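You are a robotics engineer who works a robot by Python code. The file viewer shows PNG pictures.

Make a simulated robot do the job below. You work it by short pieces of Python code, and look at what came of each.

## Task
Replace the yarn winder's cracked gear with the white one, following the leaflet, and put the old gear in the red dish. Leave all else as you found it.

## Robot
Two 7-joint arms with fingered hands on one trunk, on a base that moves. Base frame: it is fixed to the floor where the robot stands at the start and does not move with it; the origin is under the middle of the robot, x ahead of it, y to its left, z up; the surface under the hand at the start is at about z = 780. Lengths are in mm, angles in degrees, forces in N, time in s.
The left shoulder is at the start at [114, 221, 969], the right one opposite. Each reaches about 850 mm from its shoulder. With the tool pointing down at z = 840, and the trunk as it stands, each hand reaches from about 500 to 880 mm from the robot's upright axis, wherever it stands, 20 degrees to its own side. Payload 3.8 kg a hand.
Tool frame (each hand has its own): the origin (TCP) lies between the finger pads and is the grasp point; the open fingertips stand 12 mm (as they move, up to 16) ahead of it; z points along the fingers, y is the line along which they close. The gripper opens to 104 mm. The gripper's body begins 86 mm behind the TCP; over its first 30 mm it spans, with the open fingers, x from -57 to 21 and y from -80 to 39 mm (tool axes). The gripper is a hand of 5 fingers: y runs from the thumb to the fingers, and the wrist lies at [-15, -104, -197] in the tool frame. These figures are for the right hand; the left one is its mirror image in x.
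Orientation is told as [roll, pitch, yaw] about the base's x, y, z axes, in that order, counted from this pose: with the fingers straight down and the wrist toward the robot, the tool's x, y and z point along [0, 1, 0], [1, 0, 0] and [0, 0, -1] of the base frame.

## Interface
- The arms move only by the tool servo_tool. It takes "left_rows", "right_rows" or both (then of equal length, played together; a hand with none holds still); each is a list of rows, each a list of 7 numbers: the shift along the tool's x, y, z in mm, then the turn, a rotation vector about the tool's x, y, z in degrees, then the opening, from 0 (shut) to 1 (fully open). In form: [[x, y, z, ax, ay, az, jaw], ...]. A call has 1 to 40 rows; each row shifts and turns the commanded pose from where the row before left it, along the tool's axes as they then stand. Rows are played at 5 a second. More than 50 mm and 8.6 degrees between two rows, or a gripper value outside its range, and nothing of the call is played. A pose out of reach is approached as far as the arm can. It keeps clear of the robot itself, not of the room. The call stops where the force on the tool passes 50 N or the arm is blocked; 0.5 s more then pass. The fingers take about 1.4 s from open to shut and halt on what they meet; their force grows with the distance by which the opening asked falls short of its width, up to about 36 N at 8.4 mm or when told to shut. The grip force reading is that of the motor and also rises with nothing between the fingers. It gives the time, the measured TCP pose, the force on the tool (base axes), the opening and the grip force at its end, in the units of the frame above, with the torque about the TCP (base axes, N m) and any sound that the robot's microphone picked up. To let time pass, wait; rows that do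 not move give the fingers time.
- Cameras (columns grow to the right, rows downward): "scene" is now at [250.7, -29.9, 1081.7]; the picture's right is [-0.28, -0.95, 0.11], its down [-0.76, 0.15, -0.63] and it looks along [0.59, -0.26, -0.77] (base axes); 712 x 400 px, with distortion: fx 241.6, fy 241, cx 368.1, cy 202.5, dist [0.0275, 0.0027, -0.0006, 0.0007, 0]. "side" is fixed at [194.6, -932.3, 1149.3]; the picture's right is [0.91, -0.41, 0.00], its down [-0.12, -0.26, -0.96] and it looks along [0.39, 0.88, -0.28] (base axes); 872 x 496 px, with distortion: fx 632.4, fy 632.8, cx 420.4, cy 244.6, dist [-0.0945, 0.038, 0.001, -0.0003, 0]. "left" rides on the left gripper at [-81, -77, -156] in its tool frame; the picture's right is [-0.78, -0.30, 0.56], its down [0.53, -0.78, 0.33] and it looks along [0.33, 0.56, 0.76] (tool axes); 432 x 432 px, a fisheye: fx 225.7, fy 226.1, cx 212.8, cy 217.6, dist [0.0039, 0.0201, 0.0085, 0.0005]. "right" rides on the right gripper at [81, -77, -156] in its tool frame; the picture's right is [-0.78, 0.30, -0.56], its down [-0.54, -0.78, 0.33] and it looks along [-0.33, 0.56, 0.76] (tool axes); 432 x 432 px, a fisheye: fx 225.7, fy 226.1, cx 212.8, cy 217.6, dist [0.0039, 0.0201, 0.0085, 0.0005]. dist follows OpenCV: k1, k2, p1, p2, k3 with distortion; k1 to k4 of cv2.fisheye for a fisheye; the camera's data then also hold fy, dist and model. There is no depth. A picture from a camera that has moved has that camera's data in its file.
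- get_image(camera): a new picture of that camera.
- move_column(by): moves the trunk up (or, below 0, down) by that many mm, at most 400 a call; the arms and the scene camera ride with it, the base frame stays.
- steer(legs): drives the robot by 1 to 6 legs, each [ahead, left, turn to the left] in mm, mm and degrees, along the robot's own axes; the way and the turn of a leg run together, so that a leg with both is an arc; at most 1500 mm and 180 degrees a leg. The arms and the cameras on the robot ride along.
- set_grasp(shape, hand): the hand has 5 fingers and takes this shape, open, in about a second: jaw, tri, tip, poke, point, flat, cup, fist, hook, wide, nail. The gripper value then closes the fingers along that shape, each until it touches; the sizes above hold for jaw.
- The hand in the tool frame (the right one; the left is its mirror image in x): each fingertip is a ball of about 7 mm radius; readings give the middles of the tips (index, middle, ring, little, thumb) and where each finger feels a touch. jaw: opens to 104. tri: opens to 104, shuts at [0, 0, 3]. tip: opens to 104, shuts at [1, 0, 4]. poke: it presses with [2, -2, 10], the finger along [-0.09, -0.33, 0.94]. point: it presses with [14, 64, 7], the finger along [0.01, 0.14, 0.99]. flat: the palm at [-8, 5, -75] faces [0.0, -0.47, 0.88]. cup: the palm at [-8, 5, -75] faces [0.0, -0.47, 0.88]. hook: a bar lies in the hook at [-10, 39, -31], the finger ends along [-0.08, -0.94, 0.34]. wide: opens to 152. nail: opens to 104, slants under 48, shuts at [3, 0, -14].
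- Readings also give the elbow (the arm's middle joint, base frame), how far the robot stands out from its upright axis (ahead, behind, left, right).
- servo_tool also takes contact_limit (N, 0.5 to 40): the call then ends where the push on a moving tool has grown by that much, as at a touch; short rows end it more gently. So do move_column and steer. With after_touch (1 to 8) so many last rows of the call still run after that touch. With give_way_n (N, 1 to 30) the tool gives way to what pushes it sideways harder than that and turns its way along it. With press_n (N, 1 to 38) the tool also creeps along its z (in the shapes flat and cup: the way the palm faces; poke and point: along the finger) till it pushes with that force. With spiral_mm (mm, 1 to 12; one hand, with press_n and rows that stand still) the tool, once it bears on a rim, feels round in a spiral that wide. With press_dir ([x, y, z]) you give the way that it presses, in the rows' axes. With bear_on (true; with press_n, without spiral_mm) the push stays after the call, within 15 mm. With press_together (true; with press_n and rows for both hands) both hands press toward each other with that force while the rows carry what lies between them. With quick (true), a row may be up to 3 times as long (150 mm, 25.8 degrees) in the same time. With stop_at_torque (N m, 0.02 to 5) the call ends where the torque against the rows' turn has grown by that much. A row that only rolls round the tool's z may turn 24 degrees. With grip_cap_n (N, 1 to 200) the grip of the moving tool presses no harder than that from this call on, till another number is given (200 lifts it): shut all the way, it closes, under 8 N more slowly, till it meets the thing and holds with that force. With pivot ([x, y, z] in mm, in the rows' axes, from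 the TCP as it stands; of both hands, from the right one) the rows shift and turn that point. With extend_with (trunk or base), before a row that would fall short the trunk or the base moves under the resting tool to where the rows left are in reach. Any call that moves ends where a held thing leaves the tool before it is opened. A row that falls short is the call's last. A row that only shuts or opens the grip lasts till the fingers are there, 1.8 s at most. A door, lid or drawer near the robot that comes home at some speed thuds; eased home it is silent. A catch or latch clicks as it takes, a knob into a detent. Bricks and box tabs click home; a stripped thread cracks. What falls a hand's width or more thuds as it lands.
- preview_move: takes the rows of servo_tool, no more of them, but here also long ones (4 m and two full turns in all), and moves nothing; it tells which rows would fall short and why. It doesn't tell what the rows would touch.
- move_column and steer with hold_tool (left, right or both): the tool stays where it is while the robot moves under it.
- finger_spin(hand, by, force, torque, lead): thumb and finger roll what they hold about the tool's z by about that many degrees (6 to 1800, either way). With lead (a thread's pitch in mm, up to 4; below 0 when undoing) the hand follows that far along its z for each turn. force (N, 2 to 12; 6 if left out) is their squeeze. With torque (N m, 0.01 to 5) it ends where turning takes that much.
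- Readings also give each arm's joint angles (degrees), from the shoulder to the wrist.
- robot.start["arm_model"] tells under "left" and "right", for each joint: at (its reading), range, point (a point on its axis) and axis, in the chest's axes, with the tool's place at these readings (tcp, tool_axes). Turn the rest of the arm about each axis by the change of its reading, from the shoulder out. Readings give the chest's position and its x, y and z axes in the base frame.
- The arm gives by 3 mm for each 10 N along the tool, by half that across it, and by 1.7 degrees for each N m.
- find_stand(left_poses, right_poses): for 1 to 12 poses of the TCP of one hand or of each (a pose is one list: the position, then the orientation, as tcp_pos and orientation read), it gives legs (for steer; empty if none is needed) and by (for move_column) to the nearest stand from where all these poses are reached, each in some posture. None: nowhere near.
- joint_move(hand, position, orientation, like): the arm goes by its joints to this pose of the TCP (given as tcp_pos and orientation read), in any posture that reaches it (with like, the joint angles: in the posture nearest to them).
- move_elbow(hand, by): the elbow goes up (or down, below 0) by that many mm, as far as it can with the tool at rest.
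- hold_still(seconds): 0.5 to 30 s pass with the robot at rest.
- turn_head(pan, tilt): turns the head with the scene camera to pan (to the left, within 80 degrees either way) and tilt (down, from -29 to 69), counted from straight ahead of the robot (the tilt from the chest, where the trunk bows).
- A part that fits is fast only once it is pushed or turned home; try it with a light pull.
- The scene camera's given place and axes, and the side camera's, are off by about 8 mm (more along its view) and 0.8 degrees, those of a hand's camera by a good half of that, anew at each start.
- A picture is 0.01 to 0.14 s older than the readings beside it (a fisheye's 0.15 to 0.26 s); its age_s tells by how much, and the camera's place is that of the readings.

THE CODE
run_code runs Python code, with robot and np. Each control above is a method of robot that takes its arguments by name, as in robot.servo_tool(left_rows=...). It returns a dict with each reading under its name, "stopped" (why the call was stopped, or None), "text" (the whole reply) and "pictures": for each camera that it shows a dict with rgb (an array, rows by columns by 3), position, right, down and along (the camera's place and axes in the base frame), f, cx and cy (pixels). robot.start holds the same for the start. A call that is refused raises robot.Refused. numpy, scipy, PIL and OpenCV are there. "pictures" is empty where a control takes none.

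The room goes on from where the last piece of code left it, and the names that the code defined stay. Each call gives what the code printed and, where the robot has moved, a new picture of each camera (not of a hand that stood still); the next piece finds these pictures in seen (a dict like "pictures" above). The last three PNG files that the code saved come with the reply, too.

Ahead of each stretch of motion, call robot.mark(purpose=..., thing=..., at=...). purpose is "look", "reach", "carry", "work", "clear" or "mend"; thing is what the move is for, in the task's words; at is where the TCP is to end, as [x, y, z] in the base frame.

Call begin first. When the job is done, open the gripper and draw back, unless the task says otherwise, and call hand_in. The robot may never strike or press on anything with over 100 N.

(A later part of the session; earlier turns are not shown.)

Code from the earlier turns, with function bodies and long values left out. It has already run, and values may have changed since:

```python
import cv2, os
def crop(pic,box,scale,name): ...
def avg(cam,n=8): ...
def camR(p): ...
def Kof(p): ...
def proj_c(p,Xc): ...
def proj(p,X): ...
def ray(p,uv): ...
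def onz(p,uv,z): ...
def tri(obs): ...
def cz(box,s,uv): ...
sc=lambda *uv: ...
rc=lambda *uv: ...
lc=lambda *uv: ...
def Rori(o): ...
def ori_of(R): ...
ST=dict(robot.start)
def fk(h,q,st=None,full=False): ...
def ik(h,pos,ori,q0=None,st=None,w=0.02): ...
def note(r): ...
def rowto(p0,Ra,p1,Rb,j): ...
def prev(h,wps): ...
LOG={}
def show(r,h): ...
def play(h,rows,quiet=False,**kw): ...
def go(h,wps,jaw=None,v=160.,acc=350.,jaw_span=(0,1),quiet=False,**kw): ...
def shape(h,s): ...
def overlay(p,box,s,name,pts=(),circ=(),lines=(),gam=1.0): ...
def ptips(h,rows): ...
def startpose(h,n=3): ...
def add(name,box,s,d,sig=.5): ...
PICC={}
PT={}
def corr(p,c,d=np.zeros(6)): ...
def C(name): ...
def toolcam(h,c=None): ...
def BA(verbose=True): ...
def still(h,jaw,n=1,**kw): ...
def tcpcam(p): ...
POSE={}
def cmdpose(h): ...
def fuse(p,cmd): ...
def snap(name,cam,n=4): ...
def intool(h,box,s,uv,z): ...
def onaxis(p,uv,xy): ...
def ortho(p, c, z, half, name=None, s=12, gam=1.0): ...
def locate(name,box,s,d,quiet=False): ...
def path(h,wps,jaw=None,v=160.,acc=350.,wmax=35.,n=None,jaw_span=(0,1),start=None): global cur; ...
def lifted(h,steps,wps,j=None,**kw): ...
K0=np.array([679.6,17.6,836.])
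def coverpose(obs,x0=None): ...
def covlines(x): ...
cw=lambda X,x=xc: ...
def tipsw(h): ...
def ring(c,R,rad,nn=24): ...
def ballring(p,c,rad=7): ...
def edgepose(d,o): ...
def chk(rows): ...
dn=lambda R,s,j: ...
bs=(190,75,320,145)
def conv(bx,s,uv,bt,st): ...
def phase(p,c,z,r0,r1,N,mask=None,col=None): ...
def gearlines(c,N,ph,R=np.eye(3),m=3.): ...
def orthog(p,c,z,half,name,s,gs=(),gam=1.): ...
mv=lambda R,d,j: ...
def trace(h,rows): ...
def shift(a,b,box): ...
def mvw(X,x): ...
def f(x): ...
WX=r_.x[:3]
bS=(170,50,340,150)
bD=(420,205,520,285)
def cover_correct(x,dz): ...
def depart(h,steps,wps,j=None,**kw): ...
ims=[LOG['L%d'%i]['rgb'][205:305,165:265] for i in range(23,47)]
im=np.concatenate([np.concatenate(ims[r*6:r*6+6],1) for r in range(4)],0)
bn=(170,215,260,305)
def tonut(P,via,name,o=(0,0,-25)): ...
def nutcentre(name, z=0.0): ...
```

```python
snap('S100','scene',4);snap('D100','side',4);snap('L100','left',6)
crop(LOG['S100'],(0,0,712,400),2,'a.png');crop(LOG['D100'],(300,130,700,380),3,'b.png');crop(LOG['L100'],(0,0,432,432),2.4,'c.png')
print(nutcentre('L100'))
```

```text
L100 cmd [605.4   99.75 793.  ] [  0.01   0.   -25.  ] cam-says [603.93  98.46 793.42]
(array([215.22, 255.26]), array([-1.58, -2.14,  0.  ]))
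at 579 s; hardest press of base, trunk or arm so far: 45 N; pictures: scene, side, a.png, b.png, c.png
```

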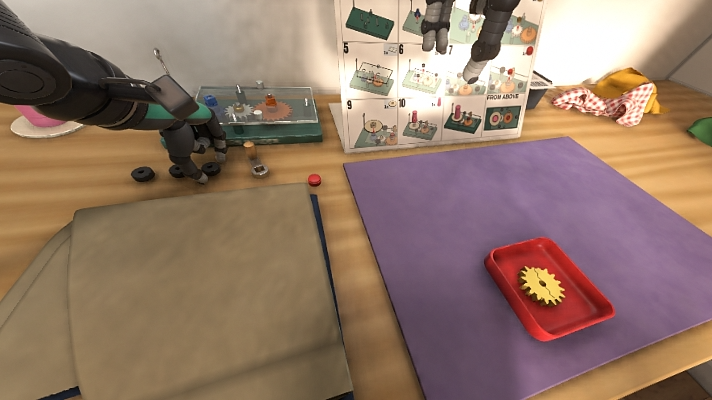

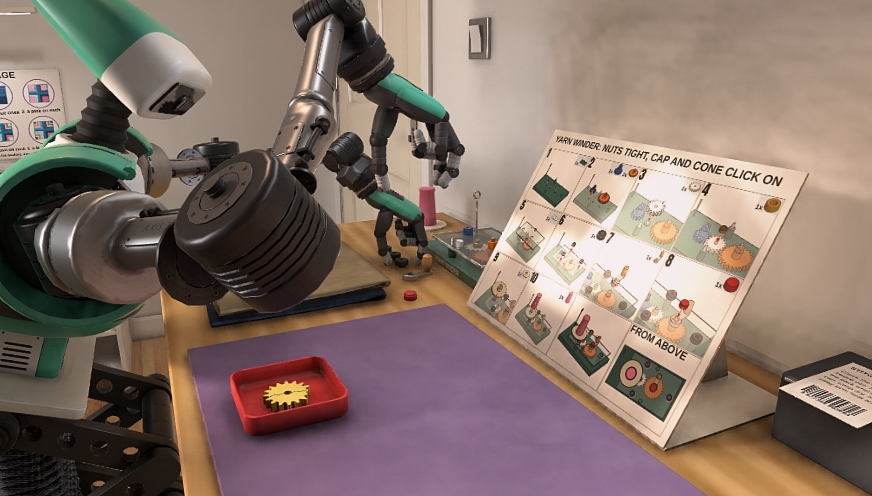

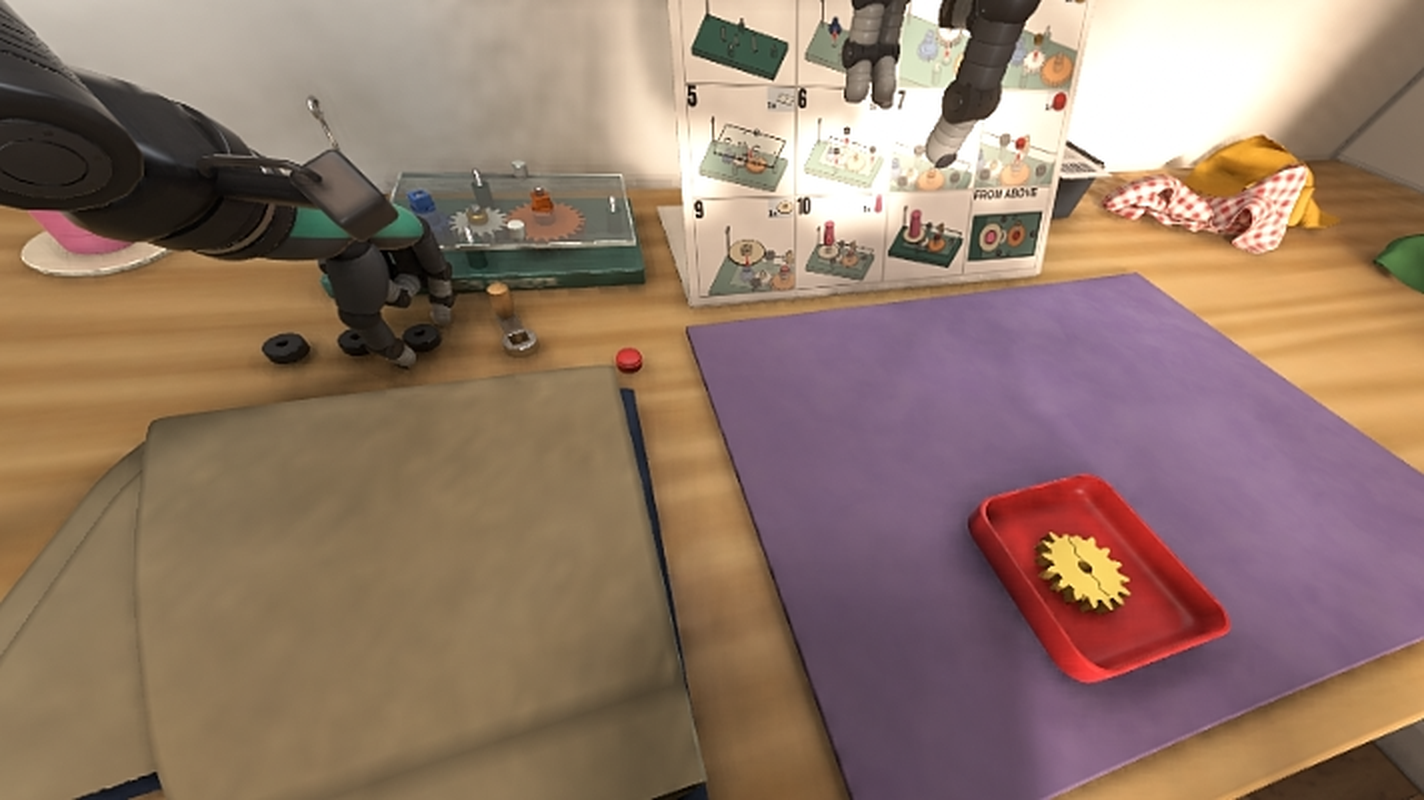

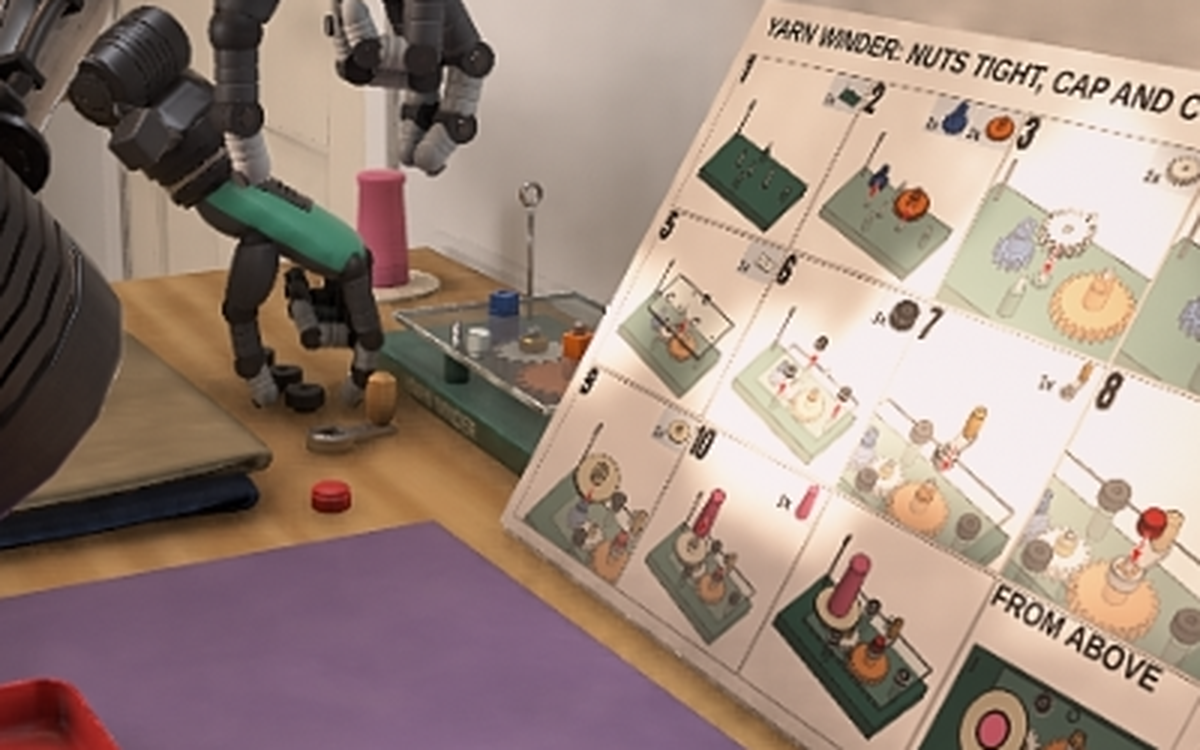

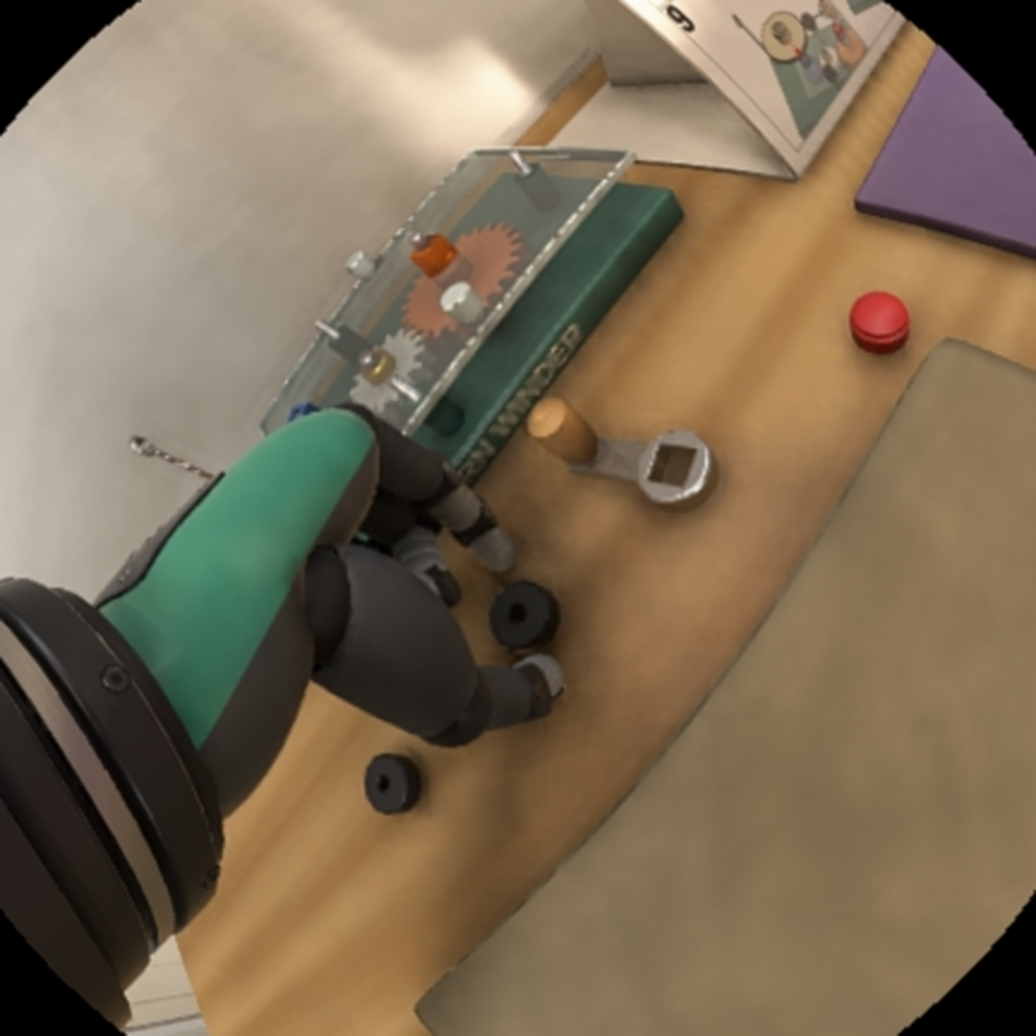

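```python
r=play('left',[[-1.8,-2.3,0,0,0,0,.36],[0,0,0,0,0,0,0]],grip_cap_n=8)
print(ST['left_gripper_width'],ST['left_finger_force'],ST.get('left_touch'))
assert 18<ST['left_gripper_width']<27
S=PT['studF']
robot.mark(purpose='carry',thing='thumb nut',at=[float(S[0]),float(S[1]),843.5])
o=(0,0,-25)
r=depart('left',[3,7],[((612,95,850),o),((S[0]-18,S[1]+10,870),o),((S[0],S[1],858),o)],j=0,v=150,acc=300)
still('left',0,2,quiet=True)
snap('L101','left',8);snap('S101','scene',4);snap('D101','side',4)
print(nutcentre('L101'))
crop(LOG['L101'],(150,170,290,310),7,'a.png');crop(LOG['S101'],bs,9,'b.png');crop(LOG['D101'],bD,10,'c.png')
```

```text
stopped: None | t 580.1
left pos [602.2, 99.0, 792.5] ori [0.1, -0.1, -24.8] F [0.2, -0.3, -0.8] M [0.0, -0.02, -0.01] w 24.3 ff 7.4
  tips [[0.9, 16.7, 4.5], [8.0, -4.4, -48.5], [25.2, -7.0, -58.1], [36.4, -8.0, -64.6], [0.7, -19.0, 2.2]] q [102.0, 48.8, -76.5, 109.7, 64.3, -68.0, 37.8]
  > left_touch: [[0.1, 12.0, 3.3], -, -, -, [0.0, -12.6, 1.6]]
  > left joints allow a turn about the tool's z of: [170.0, -160.0]
  > hardest press of base, trunk or arm so far: 45 N
24.3 7.4 [[0.1, 12.0, 3.3], None, None, None, [0.0, -12.6, 1.6]]
stopped: None | t 582.4
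left pos [687.6, 58.4, 859.4] ori [0.1, 0.1, -24.9] F [0.8, -0.4, -0.7] M [-0.02, 0.02, 0.01] w 22.2 ff 8.0
  tips [[0.9, 16.7, 4.5], [7.8, -2.2, -58.5], [24.7, -4.1, -65.2], [37.4, -4.9, -70.1], [0.4, -18.4, 3.2]] q [109.5, 30.6, -74.1, 82.9, 69.9, -71.6, 27.2]
  > left_touch: [[0.0, 11.7, 4.1], -, -, -, [-0.1, -12.1, 3.5]]
  > left joints allow a turn about the tool's z of: [70.0, -110.0]
  > hardest press of base, trunk or arm so far: 45 N
L101 cmd [687.6  58.2 858. ] [  0.01   0.   -25.  ] cam-says [687.05  58.41 857.25]
(array([209.9 , 254.33]), array([2.89, 1.23, 0.  ]))
at 583 s; hardest press of base, trunk or arm so far: 45 N; pictures: scene, left, side, a.png, b.png, c.png
```

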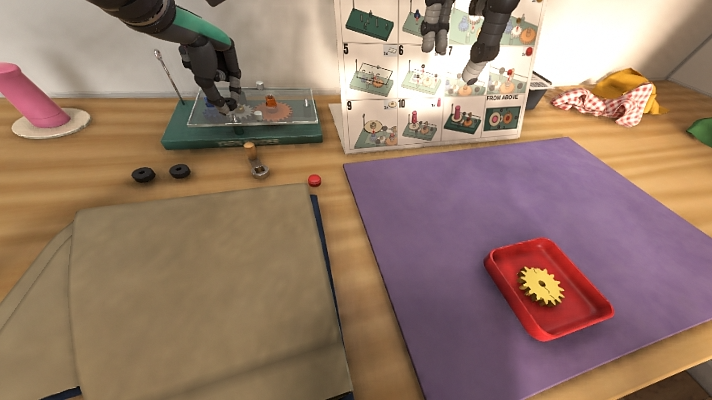

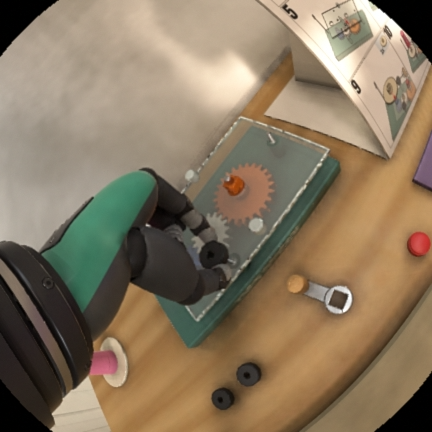

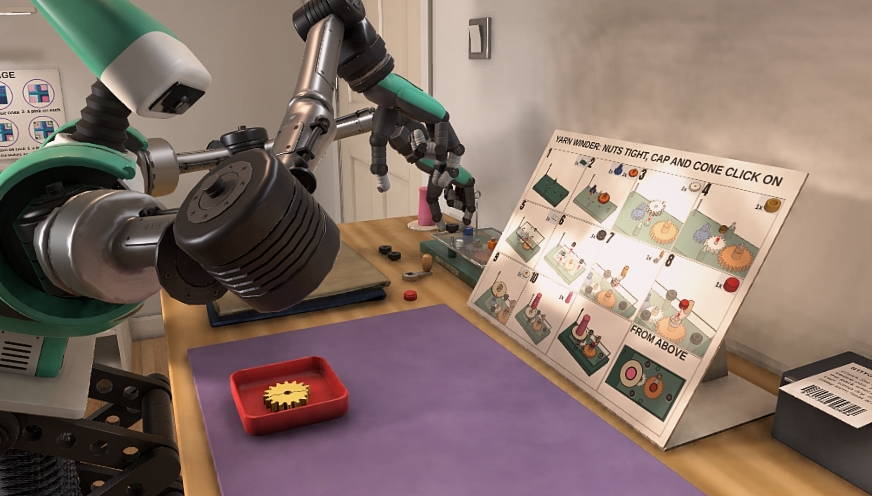

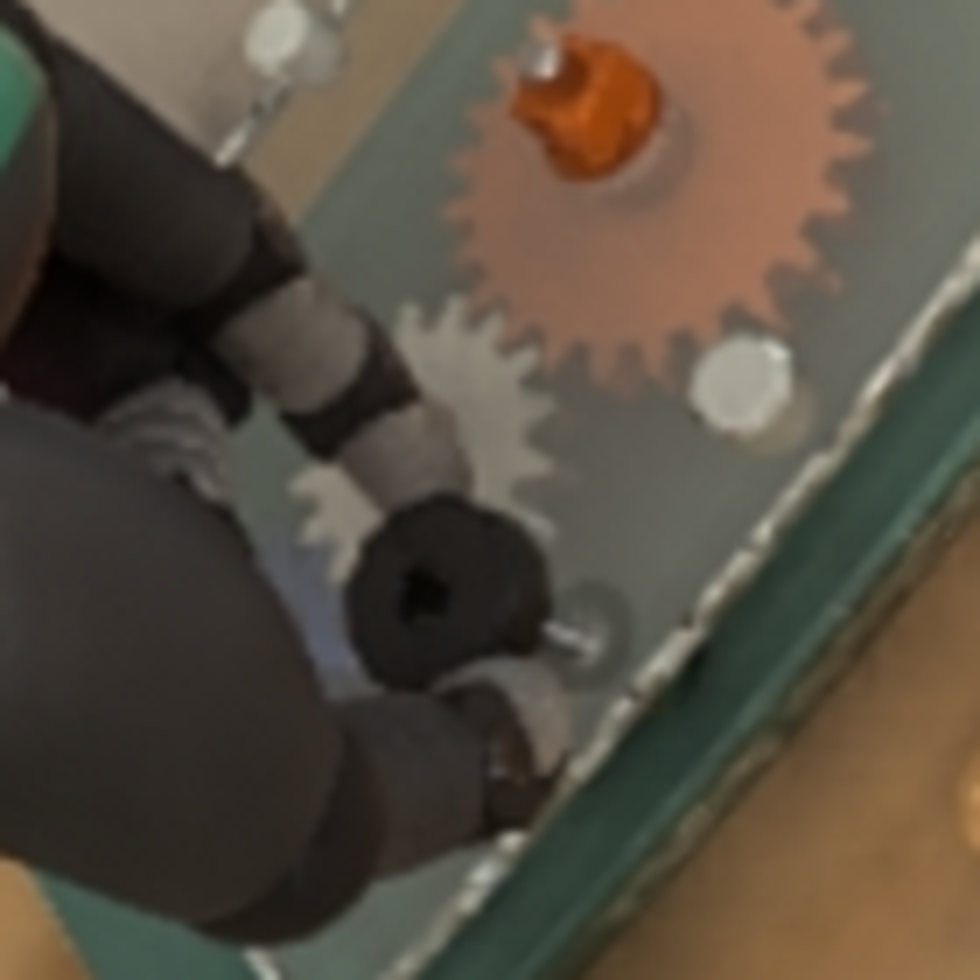

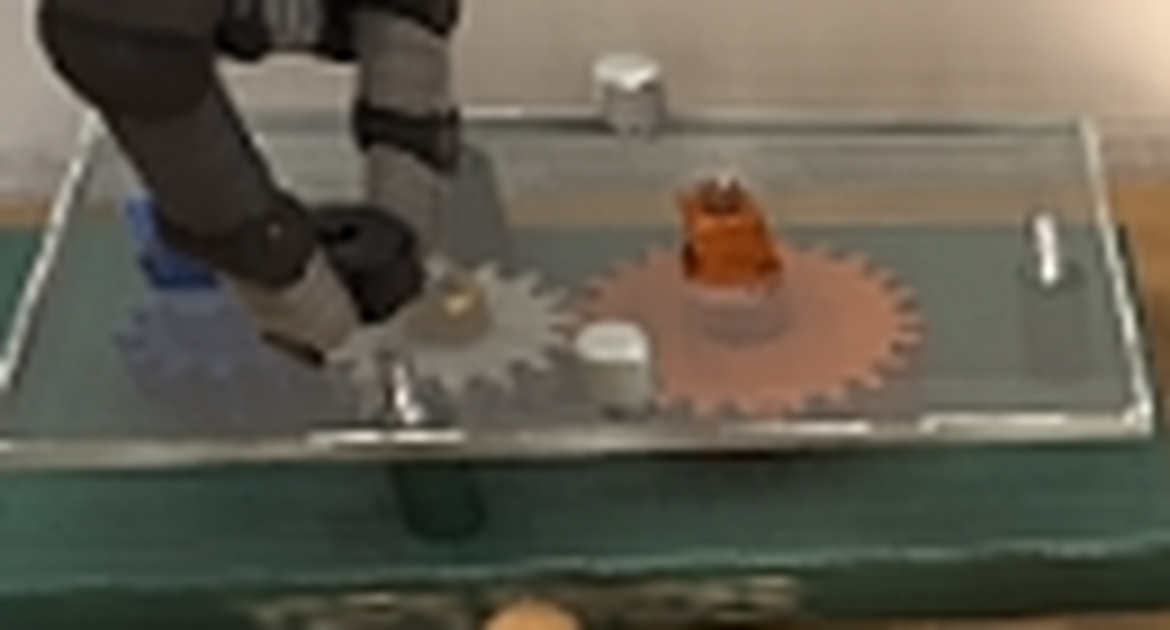

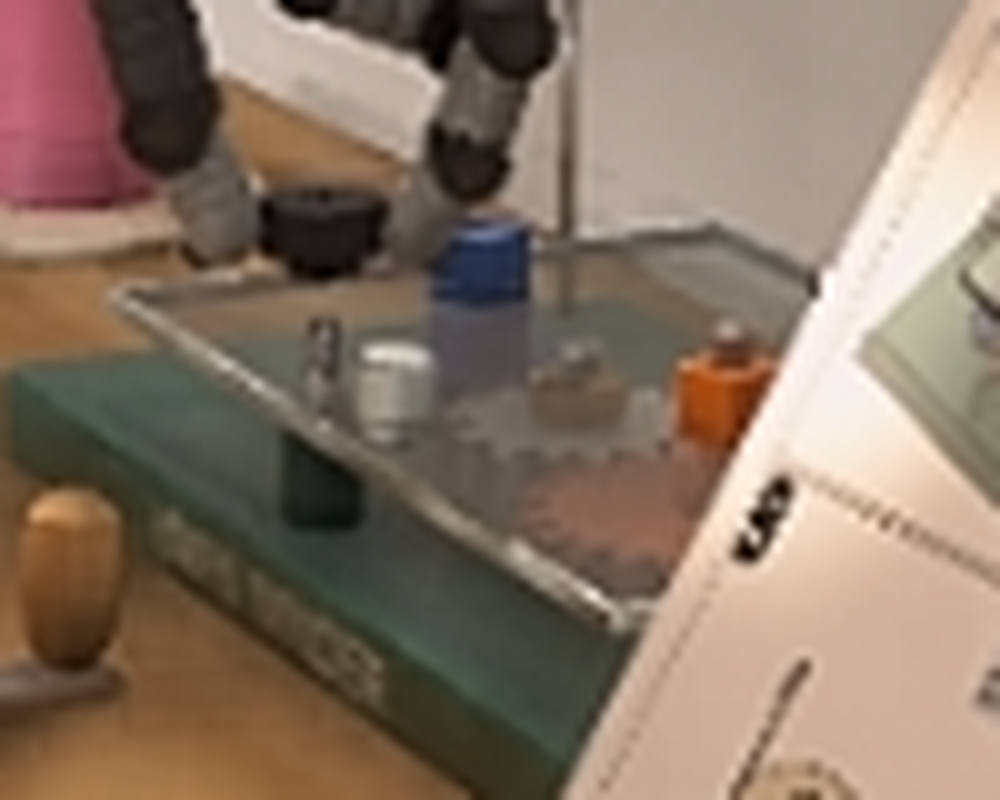

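```python
bb=(185,230,255,285)
p=LOG['L101'];tc=toolcam('left')
# tool-frame overlay
q=dict(tc);q['rgb']=p['rgb']
for k in ['dist','model','fx','fy','f','cx','cy']:
    if k in p and k not in q: q[k]=p[k]
overlay(q,bb,14,'a.png',pts=[(2.9,1.2,0)],circ=[((2.9,1.2,0),12),((2.9,1.2,9),12)],lines=[((2.9,1.2,0),(2.9,1.2,40))],gam=.55)
Sx=PT['studF']
overlay(C('S101'),(215,90,255,130),22,'b.png',pts=[Sx],lines=[((Sx[0],Sx[1],827),(Sx[0],Sx[1],858))],gam=.7)
overlay(C('D101'),(437,215,477,255),22,'c.png',pts=[Sx],lines=[((Sx[0],Sx[1],827),(Sx[0],Sx[1],858))],gam=.7)
print(intool('left',(150,170,290,310),7,(592,645),31))
```

```text
[-2.7  -2.57 31.  ]
at 583 s; hardest press of base, trunk or arm so far: 45 N; pictures: a.png, b.png, c.png
```

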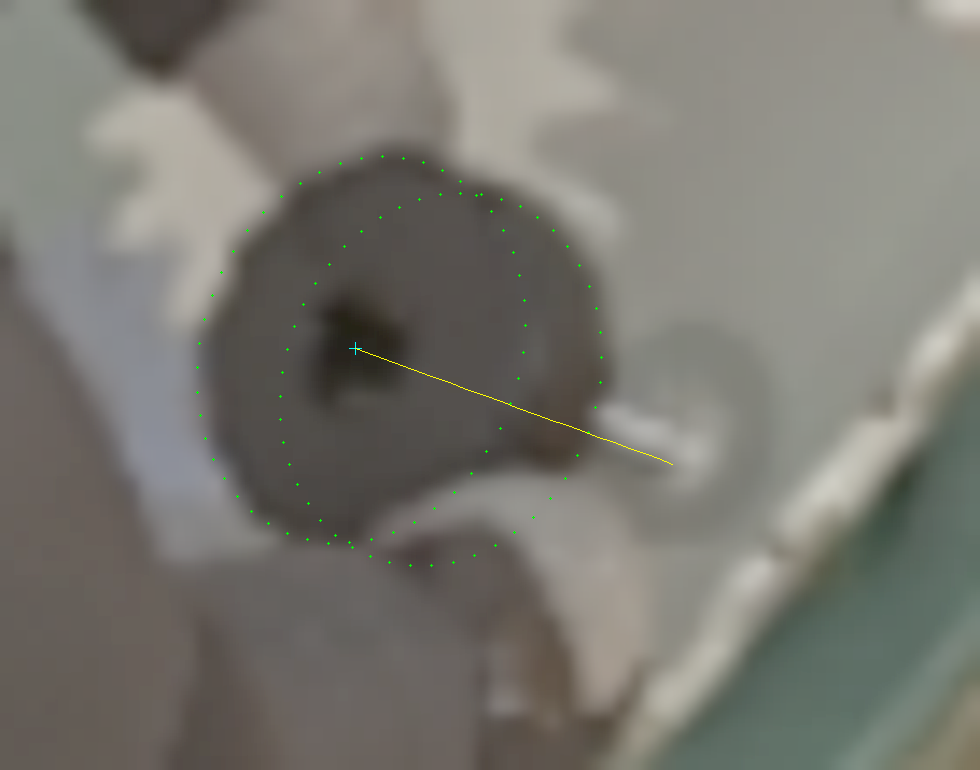

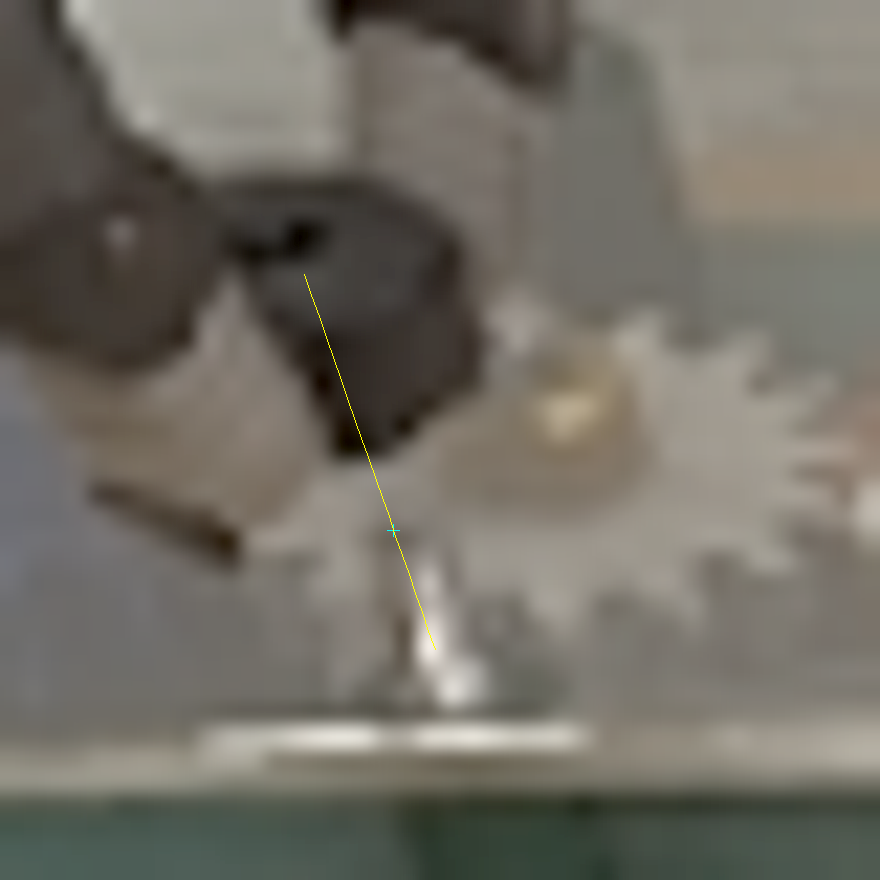

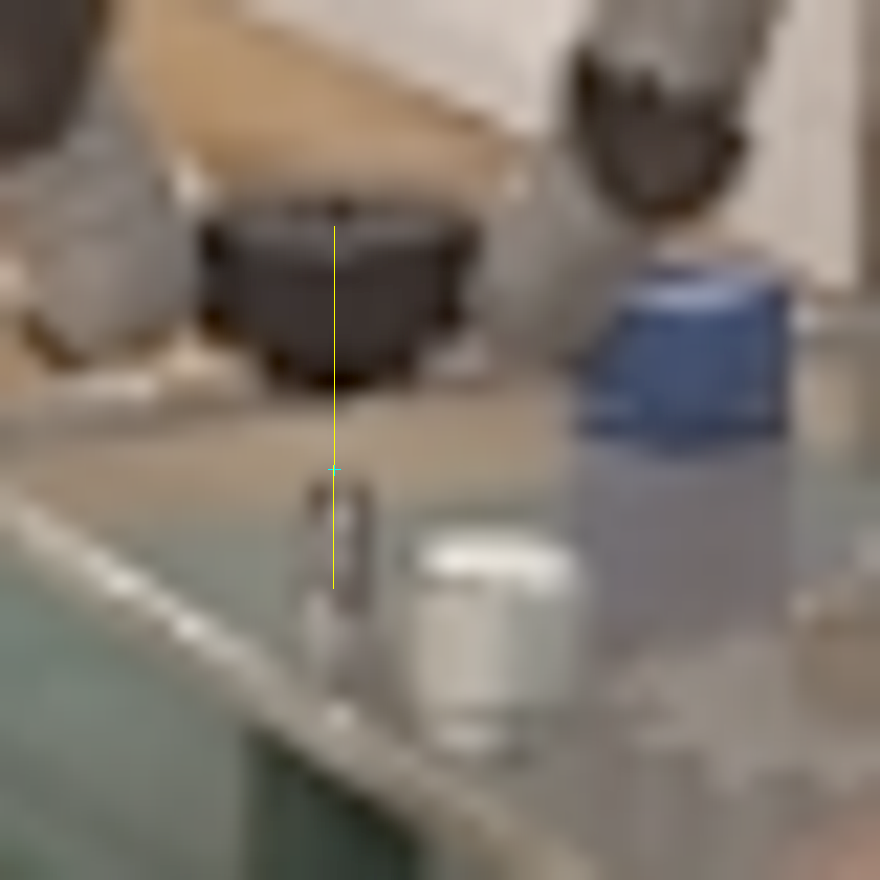

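```python
p,R=cmdpose('left')
rows=[mv(R,[0.2,-0.8,-3],0)]+[mv(R,[0,0,-1.5],0)]*10
r=play('left',rows,contact_limit=2.5)
print(cmdpose('left')[0])
snap('L102','left',8);snap('S102','scene',4);snap('D102','side',4)
print(nutcentre('L102'))
crop(LOG['L102'],(150,170,290,310),7,'a.png');crop(LOG['S102'],(205,85,265,135),16,'b.png');crop(LOG['D102'],(437,215,477,255),22,'c.png')
```

```text
stopped: stopped in row 11 (left hand): the force on the tool changed by as much as was asked; the commanded pose now lies on the row's line, as far along as the tool got | t 585.8
left pos [688.0, 56.2, 842.1] ori [0.2, -0.1, -24.8] F [0.4, -1.0, 1.7] M [-0.02, 0.01, 0.01] w 23.4 ff 8.6
  tips [[0.4, 17.5, 3.4], [7.8, -2.2, -58.5], [24.7, -4.1, -65.2], [37.4, -4.9, -70.1], [0.0, -17.4, 1.6]] q [107.8, 30.9, -74.6, 83.8, 68.4, -70.2, 28.0]
  > left_touch: [[0.0, 11.5, 3.1], -, -, -, [0.1, -11.3, 3.2]]
  > left joints allow a turn about the tool's z of: [70.0, -110.0]
  > hardest press of base, trunk or arm so far: 45 N
  > stopped in row 11 (left hand): the force on the tool changed by as much as was asked; the commanded pose now lies on the row's line, as far along as the tool got
[687.85  57.4  842.  ]
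L102 cmd [687.85  57.4  842.  ] [  0.01   0.   -25.  ] cam-says [686.91  56.97 842.12]
(array([209.93, 254.64]), array([2.96, 0.95, 0.  ]))
at 586 s; hardest press of base, trunk or arm so far: 45 N; pictures: scene, left, side, a.png, b.png, c.png
```

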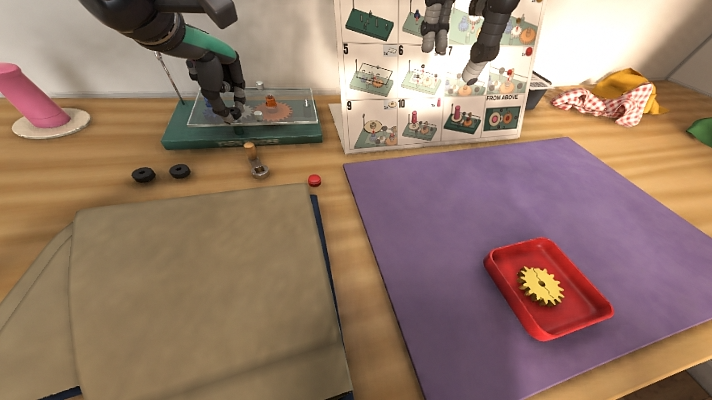

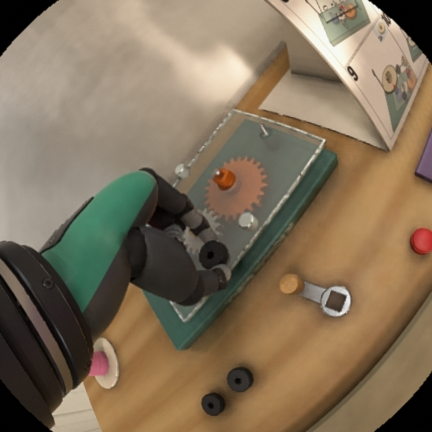

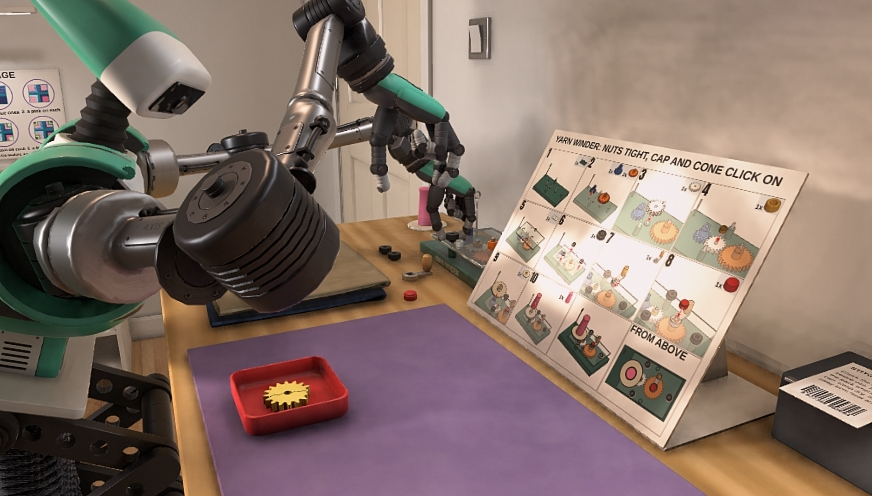

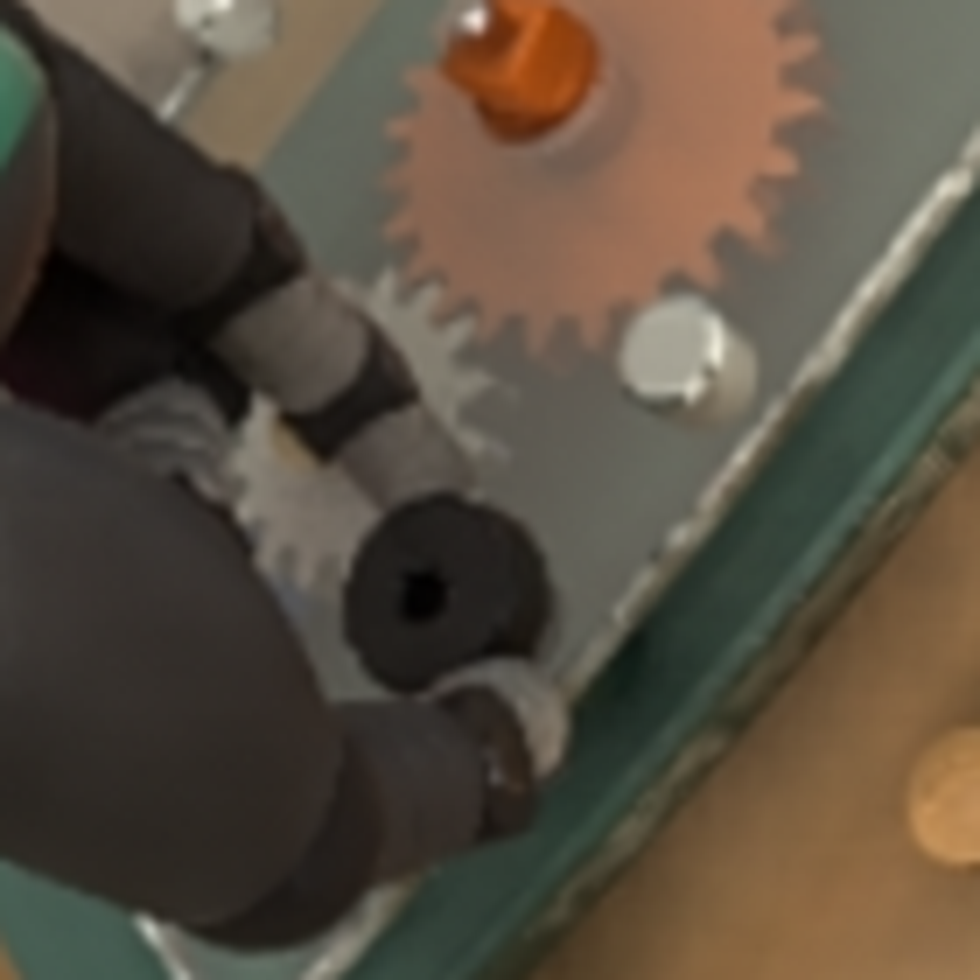

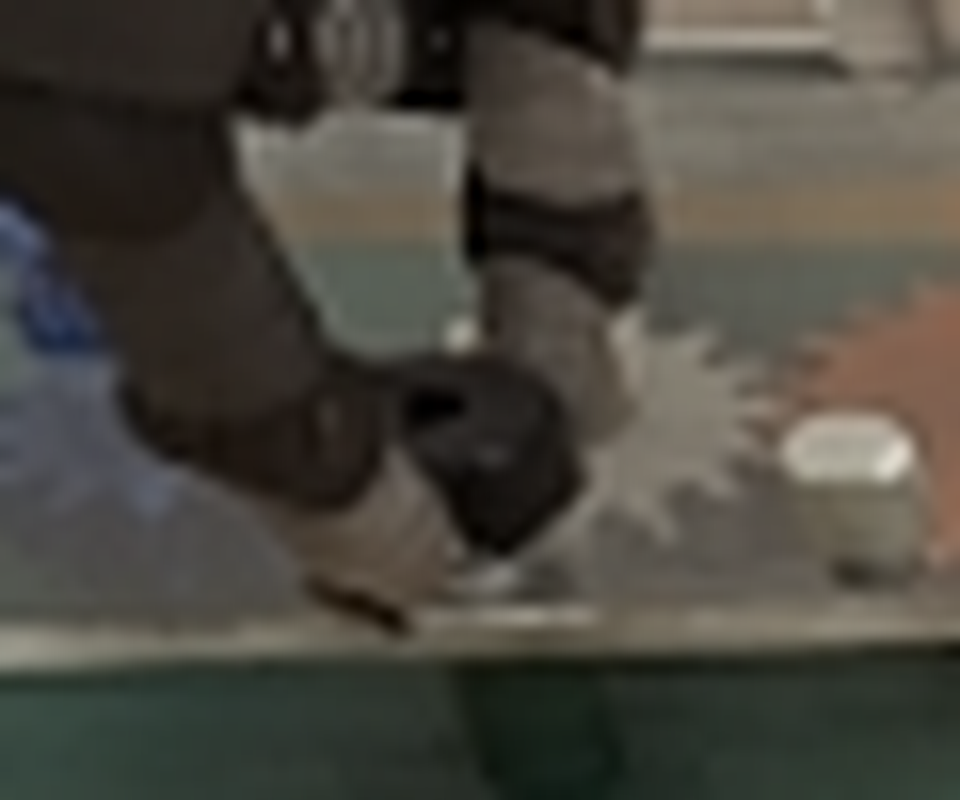

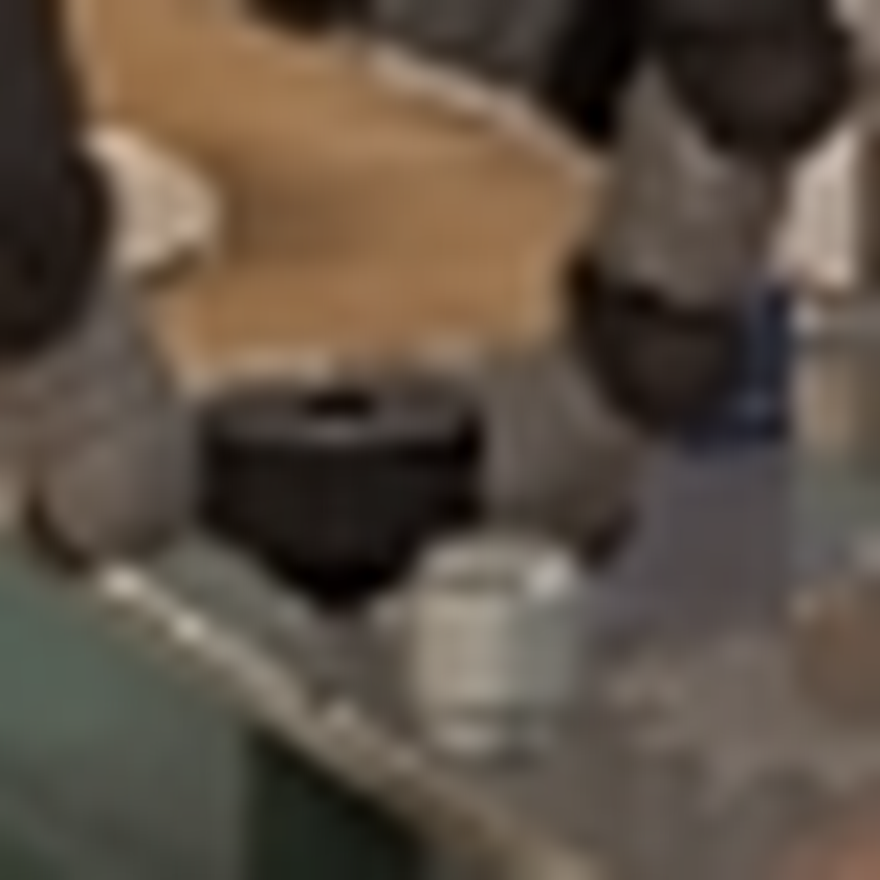

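```python
robot.mark(purpose='work',thing='thumb nut',at=[687.9,57.4,842.0])
r=robot.finger_spin(hand='left',by=1200,force=10);note(r);print(r['text'][:1500])
snap('L103','left',8);snap('D103','side',4)
print(nutcentre('L103'))
crop(LOG['L103'],(150,170,290,310),7,'a.png');crop(LOG['D103'],(437,215,477,255),22,'c.png')
```

```text
time: 610.2
left_tcp_pos: [687.7, 57.6, 842.9]
left_orientation: [0.2, -0.1, -24.8]
left_ft_force: [-0.1, 0.3, -1.1]
left_moment: [0.0, -0.01, 0.02]
left_gripper_width: 28.0
left_finger_force: 0.2
left_shape: tip
left_fingertips: [[-6.8, 20.4, 3.5], [7.7, -2.8, -51.2], [24.7, -6.2, -58.8], [37.7, -6.6, -65.1], [8.1, -20.2, 3.2]]
left_joint angles: [107.8, 31.0, -74.6, 83.8, 68.3, -70.2, 28.0]
left_elbow: [380.3, 347.5, 965.4]
right_tcp_pos: [499.1, -205.7, 1000.3]
right_orientation: [-0.1, 0.0, 0.1]
right_ft_force: [-0.4, -0.6, -0.3]
right_moment: [0.01, -0.03, -0.01]
right_gripper_width: 61.6
right_finger_force: 0.0
right_shape: tri
right_fingertips: [[7.3, 38.0, 4.0], [-9.1, 37.9, 3.9], [-24.9, -7.0, -56.4], [-36.2, -8.1, -62.1], [0.1, -39.0, 3.2]]
right_joint angles: [125.2, 62.3, -62.8, 120.5, -96.0, 100.9, -125.1]
right_elbow: [261.5, -466.1, 1024.0]
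trunk travel left (down, up): [-79.0, 378.0]
robot x, y, heading: [-2.6, -1.0, -0.0]
stands out: [737.0, 316.0, 422.0, 541.0]
chest position: [75.7, 0.8, 987.4]
chest axes: [[0.9321, 0.0, -0.3622], [0.0, 1.0, 0.0], [0.3622, 0.0, 0.9321]]
head pan, tilt: [-17.5, 29.6]
hardest press of base, trunk or arm so far: 45 N
fingers rolled: 466.0
strokes: 12
L103 cmd [687.9  57.4 842. ] [  0.    -0.01 -25.01] cam-says [687.11  57.3  841.12]
(array([211.15, 253.23]), array([1.42, 1.51, 0.  ]))
at 610 s; hardest press of base, trunk or arm so far: 45 N; pictures: scene, left, side, a.png, c.png
```

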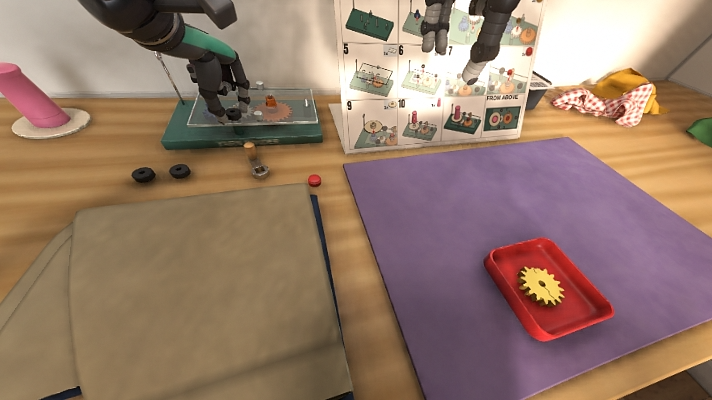

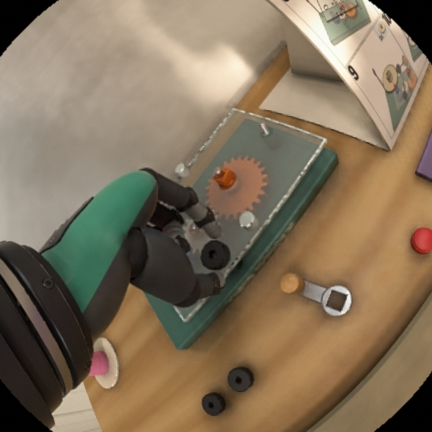

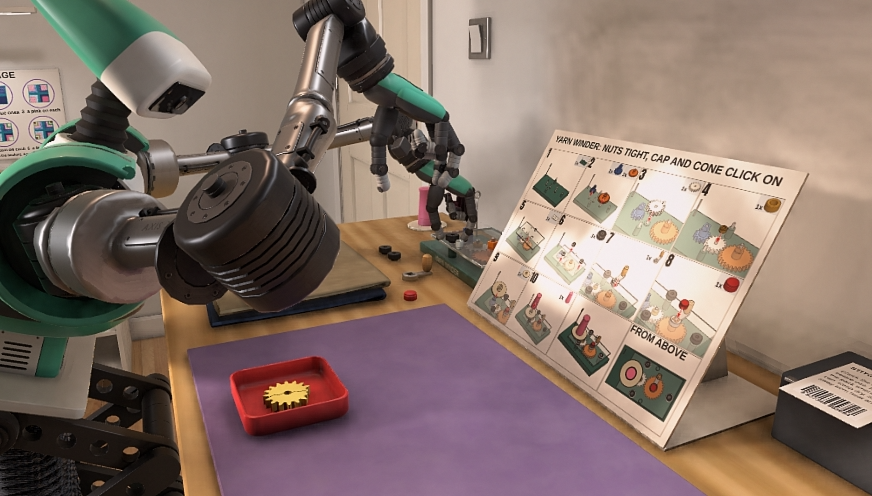

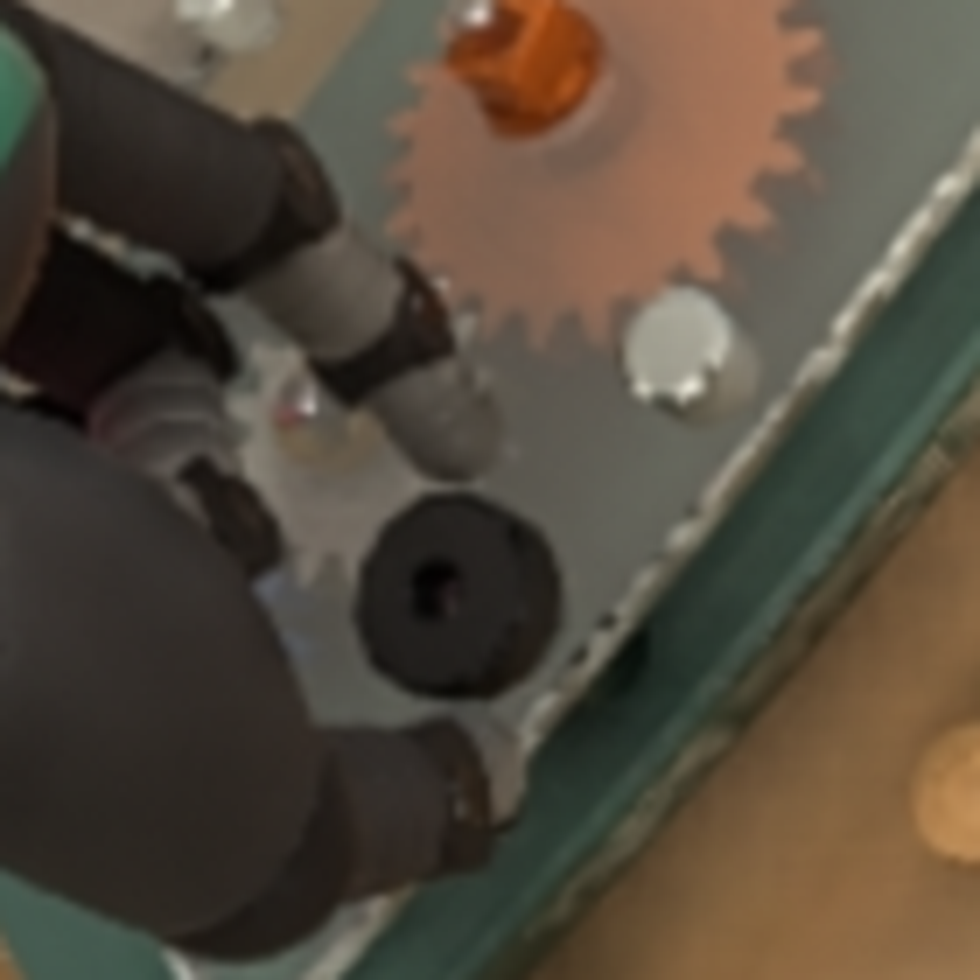

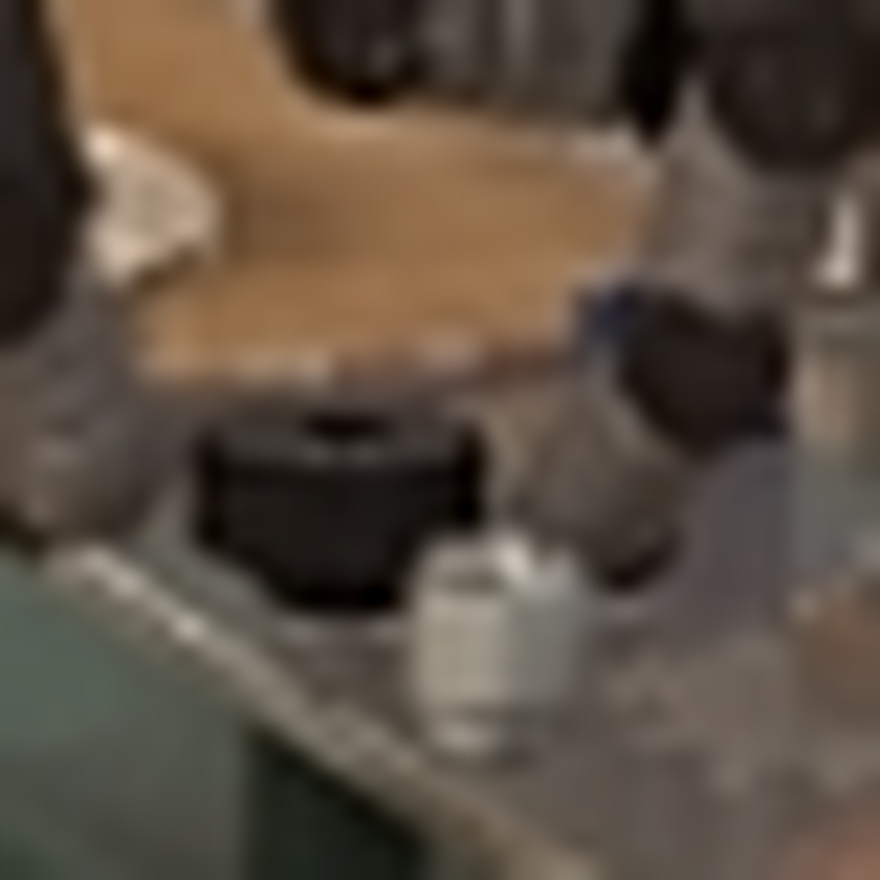

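```python
def spin(by=1200,force=10,**kw):
    r=robot.finger_spin(hand='left',by=by,force=force,**kw);note(r)
    print('stopped:',r['stopped'],'|',[l for l in r['text'].split('\n') if not l.startswith(('right_','left_joint','left_elbow','trunk','robot','stands','chest','head','left_shape'))]);return r
r=spin()
snap('L104','left',8);snap('D104','side',4)
print(nutcentre('L104'))
crop(LOG['L104'],(150,170,290,310),7,'a.png');crop(LOG['D104'],(437,215,477,255),22,'c.png')
```

```text
stopped: None | ['time: 636.8', 'left_tcp_pos: [687.8, 58.0, 843.1]', 'left_orientation: [0.2, -0.1, -24.8]', 'left_ft_force: [-0.3, 0.5, 0.1]', 'left_mean force: [0.05, 0.32, 0.03]', 'left_moment: [-0.04, 0.0, 0.0]', 'left_gripper_width: 25.0', 'left_finger_force: 0.0', 'left_fingertips: [[-8.7, 19.3, 3.6], [9.1, -5.0, -51.2], [25.3, -6.8, -57.9], [35.8, -7.8, -64.8], [8.3, -19.9, 3.8]]', 'hardest press of base, trunk or arm so far: 45 N', 'fingers rolled: 455.0', 'strokes: 12']
L104 cmd [687.85  57.5  842.  ] [  0.   0. -25.] cam-says [687.23  57.69 841.33]
(array([212.28, 253.84]), array([0.6 , 0.45, 0.  ]))
at 637 s; hardest press of base, trunk or arm so far: 45 N; pictures: scene, side, a.png, c.png
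```

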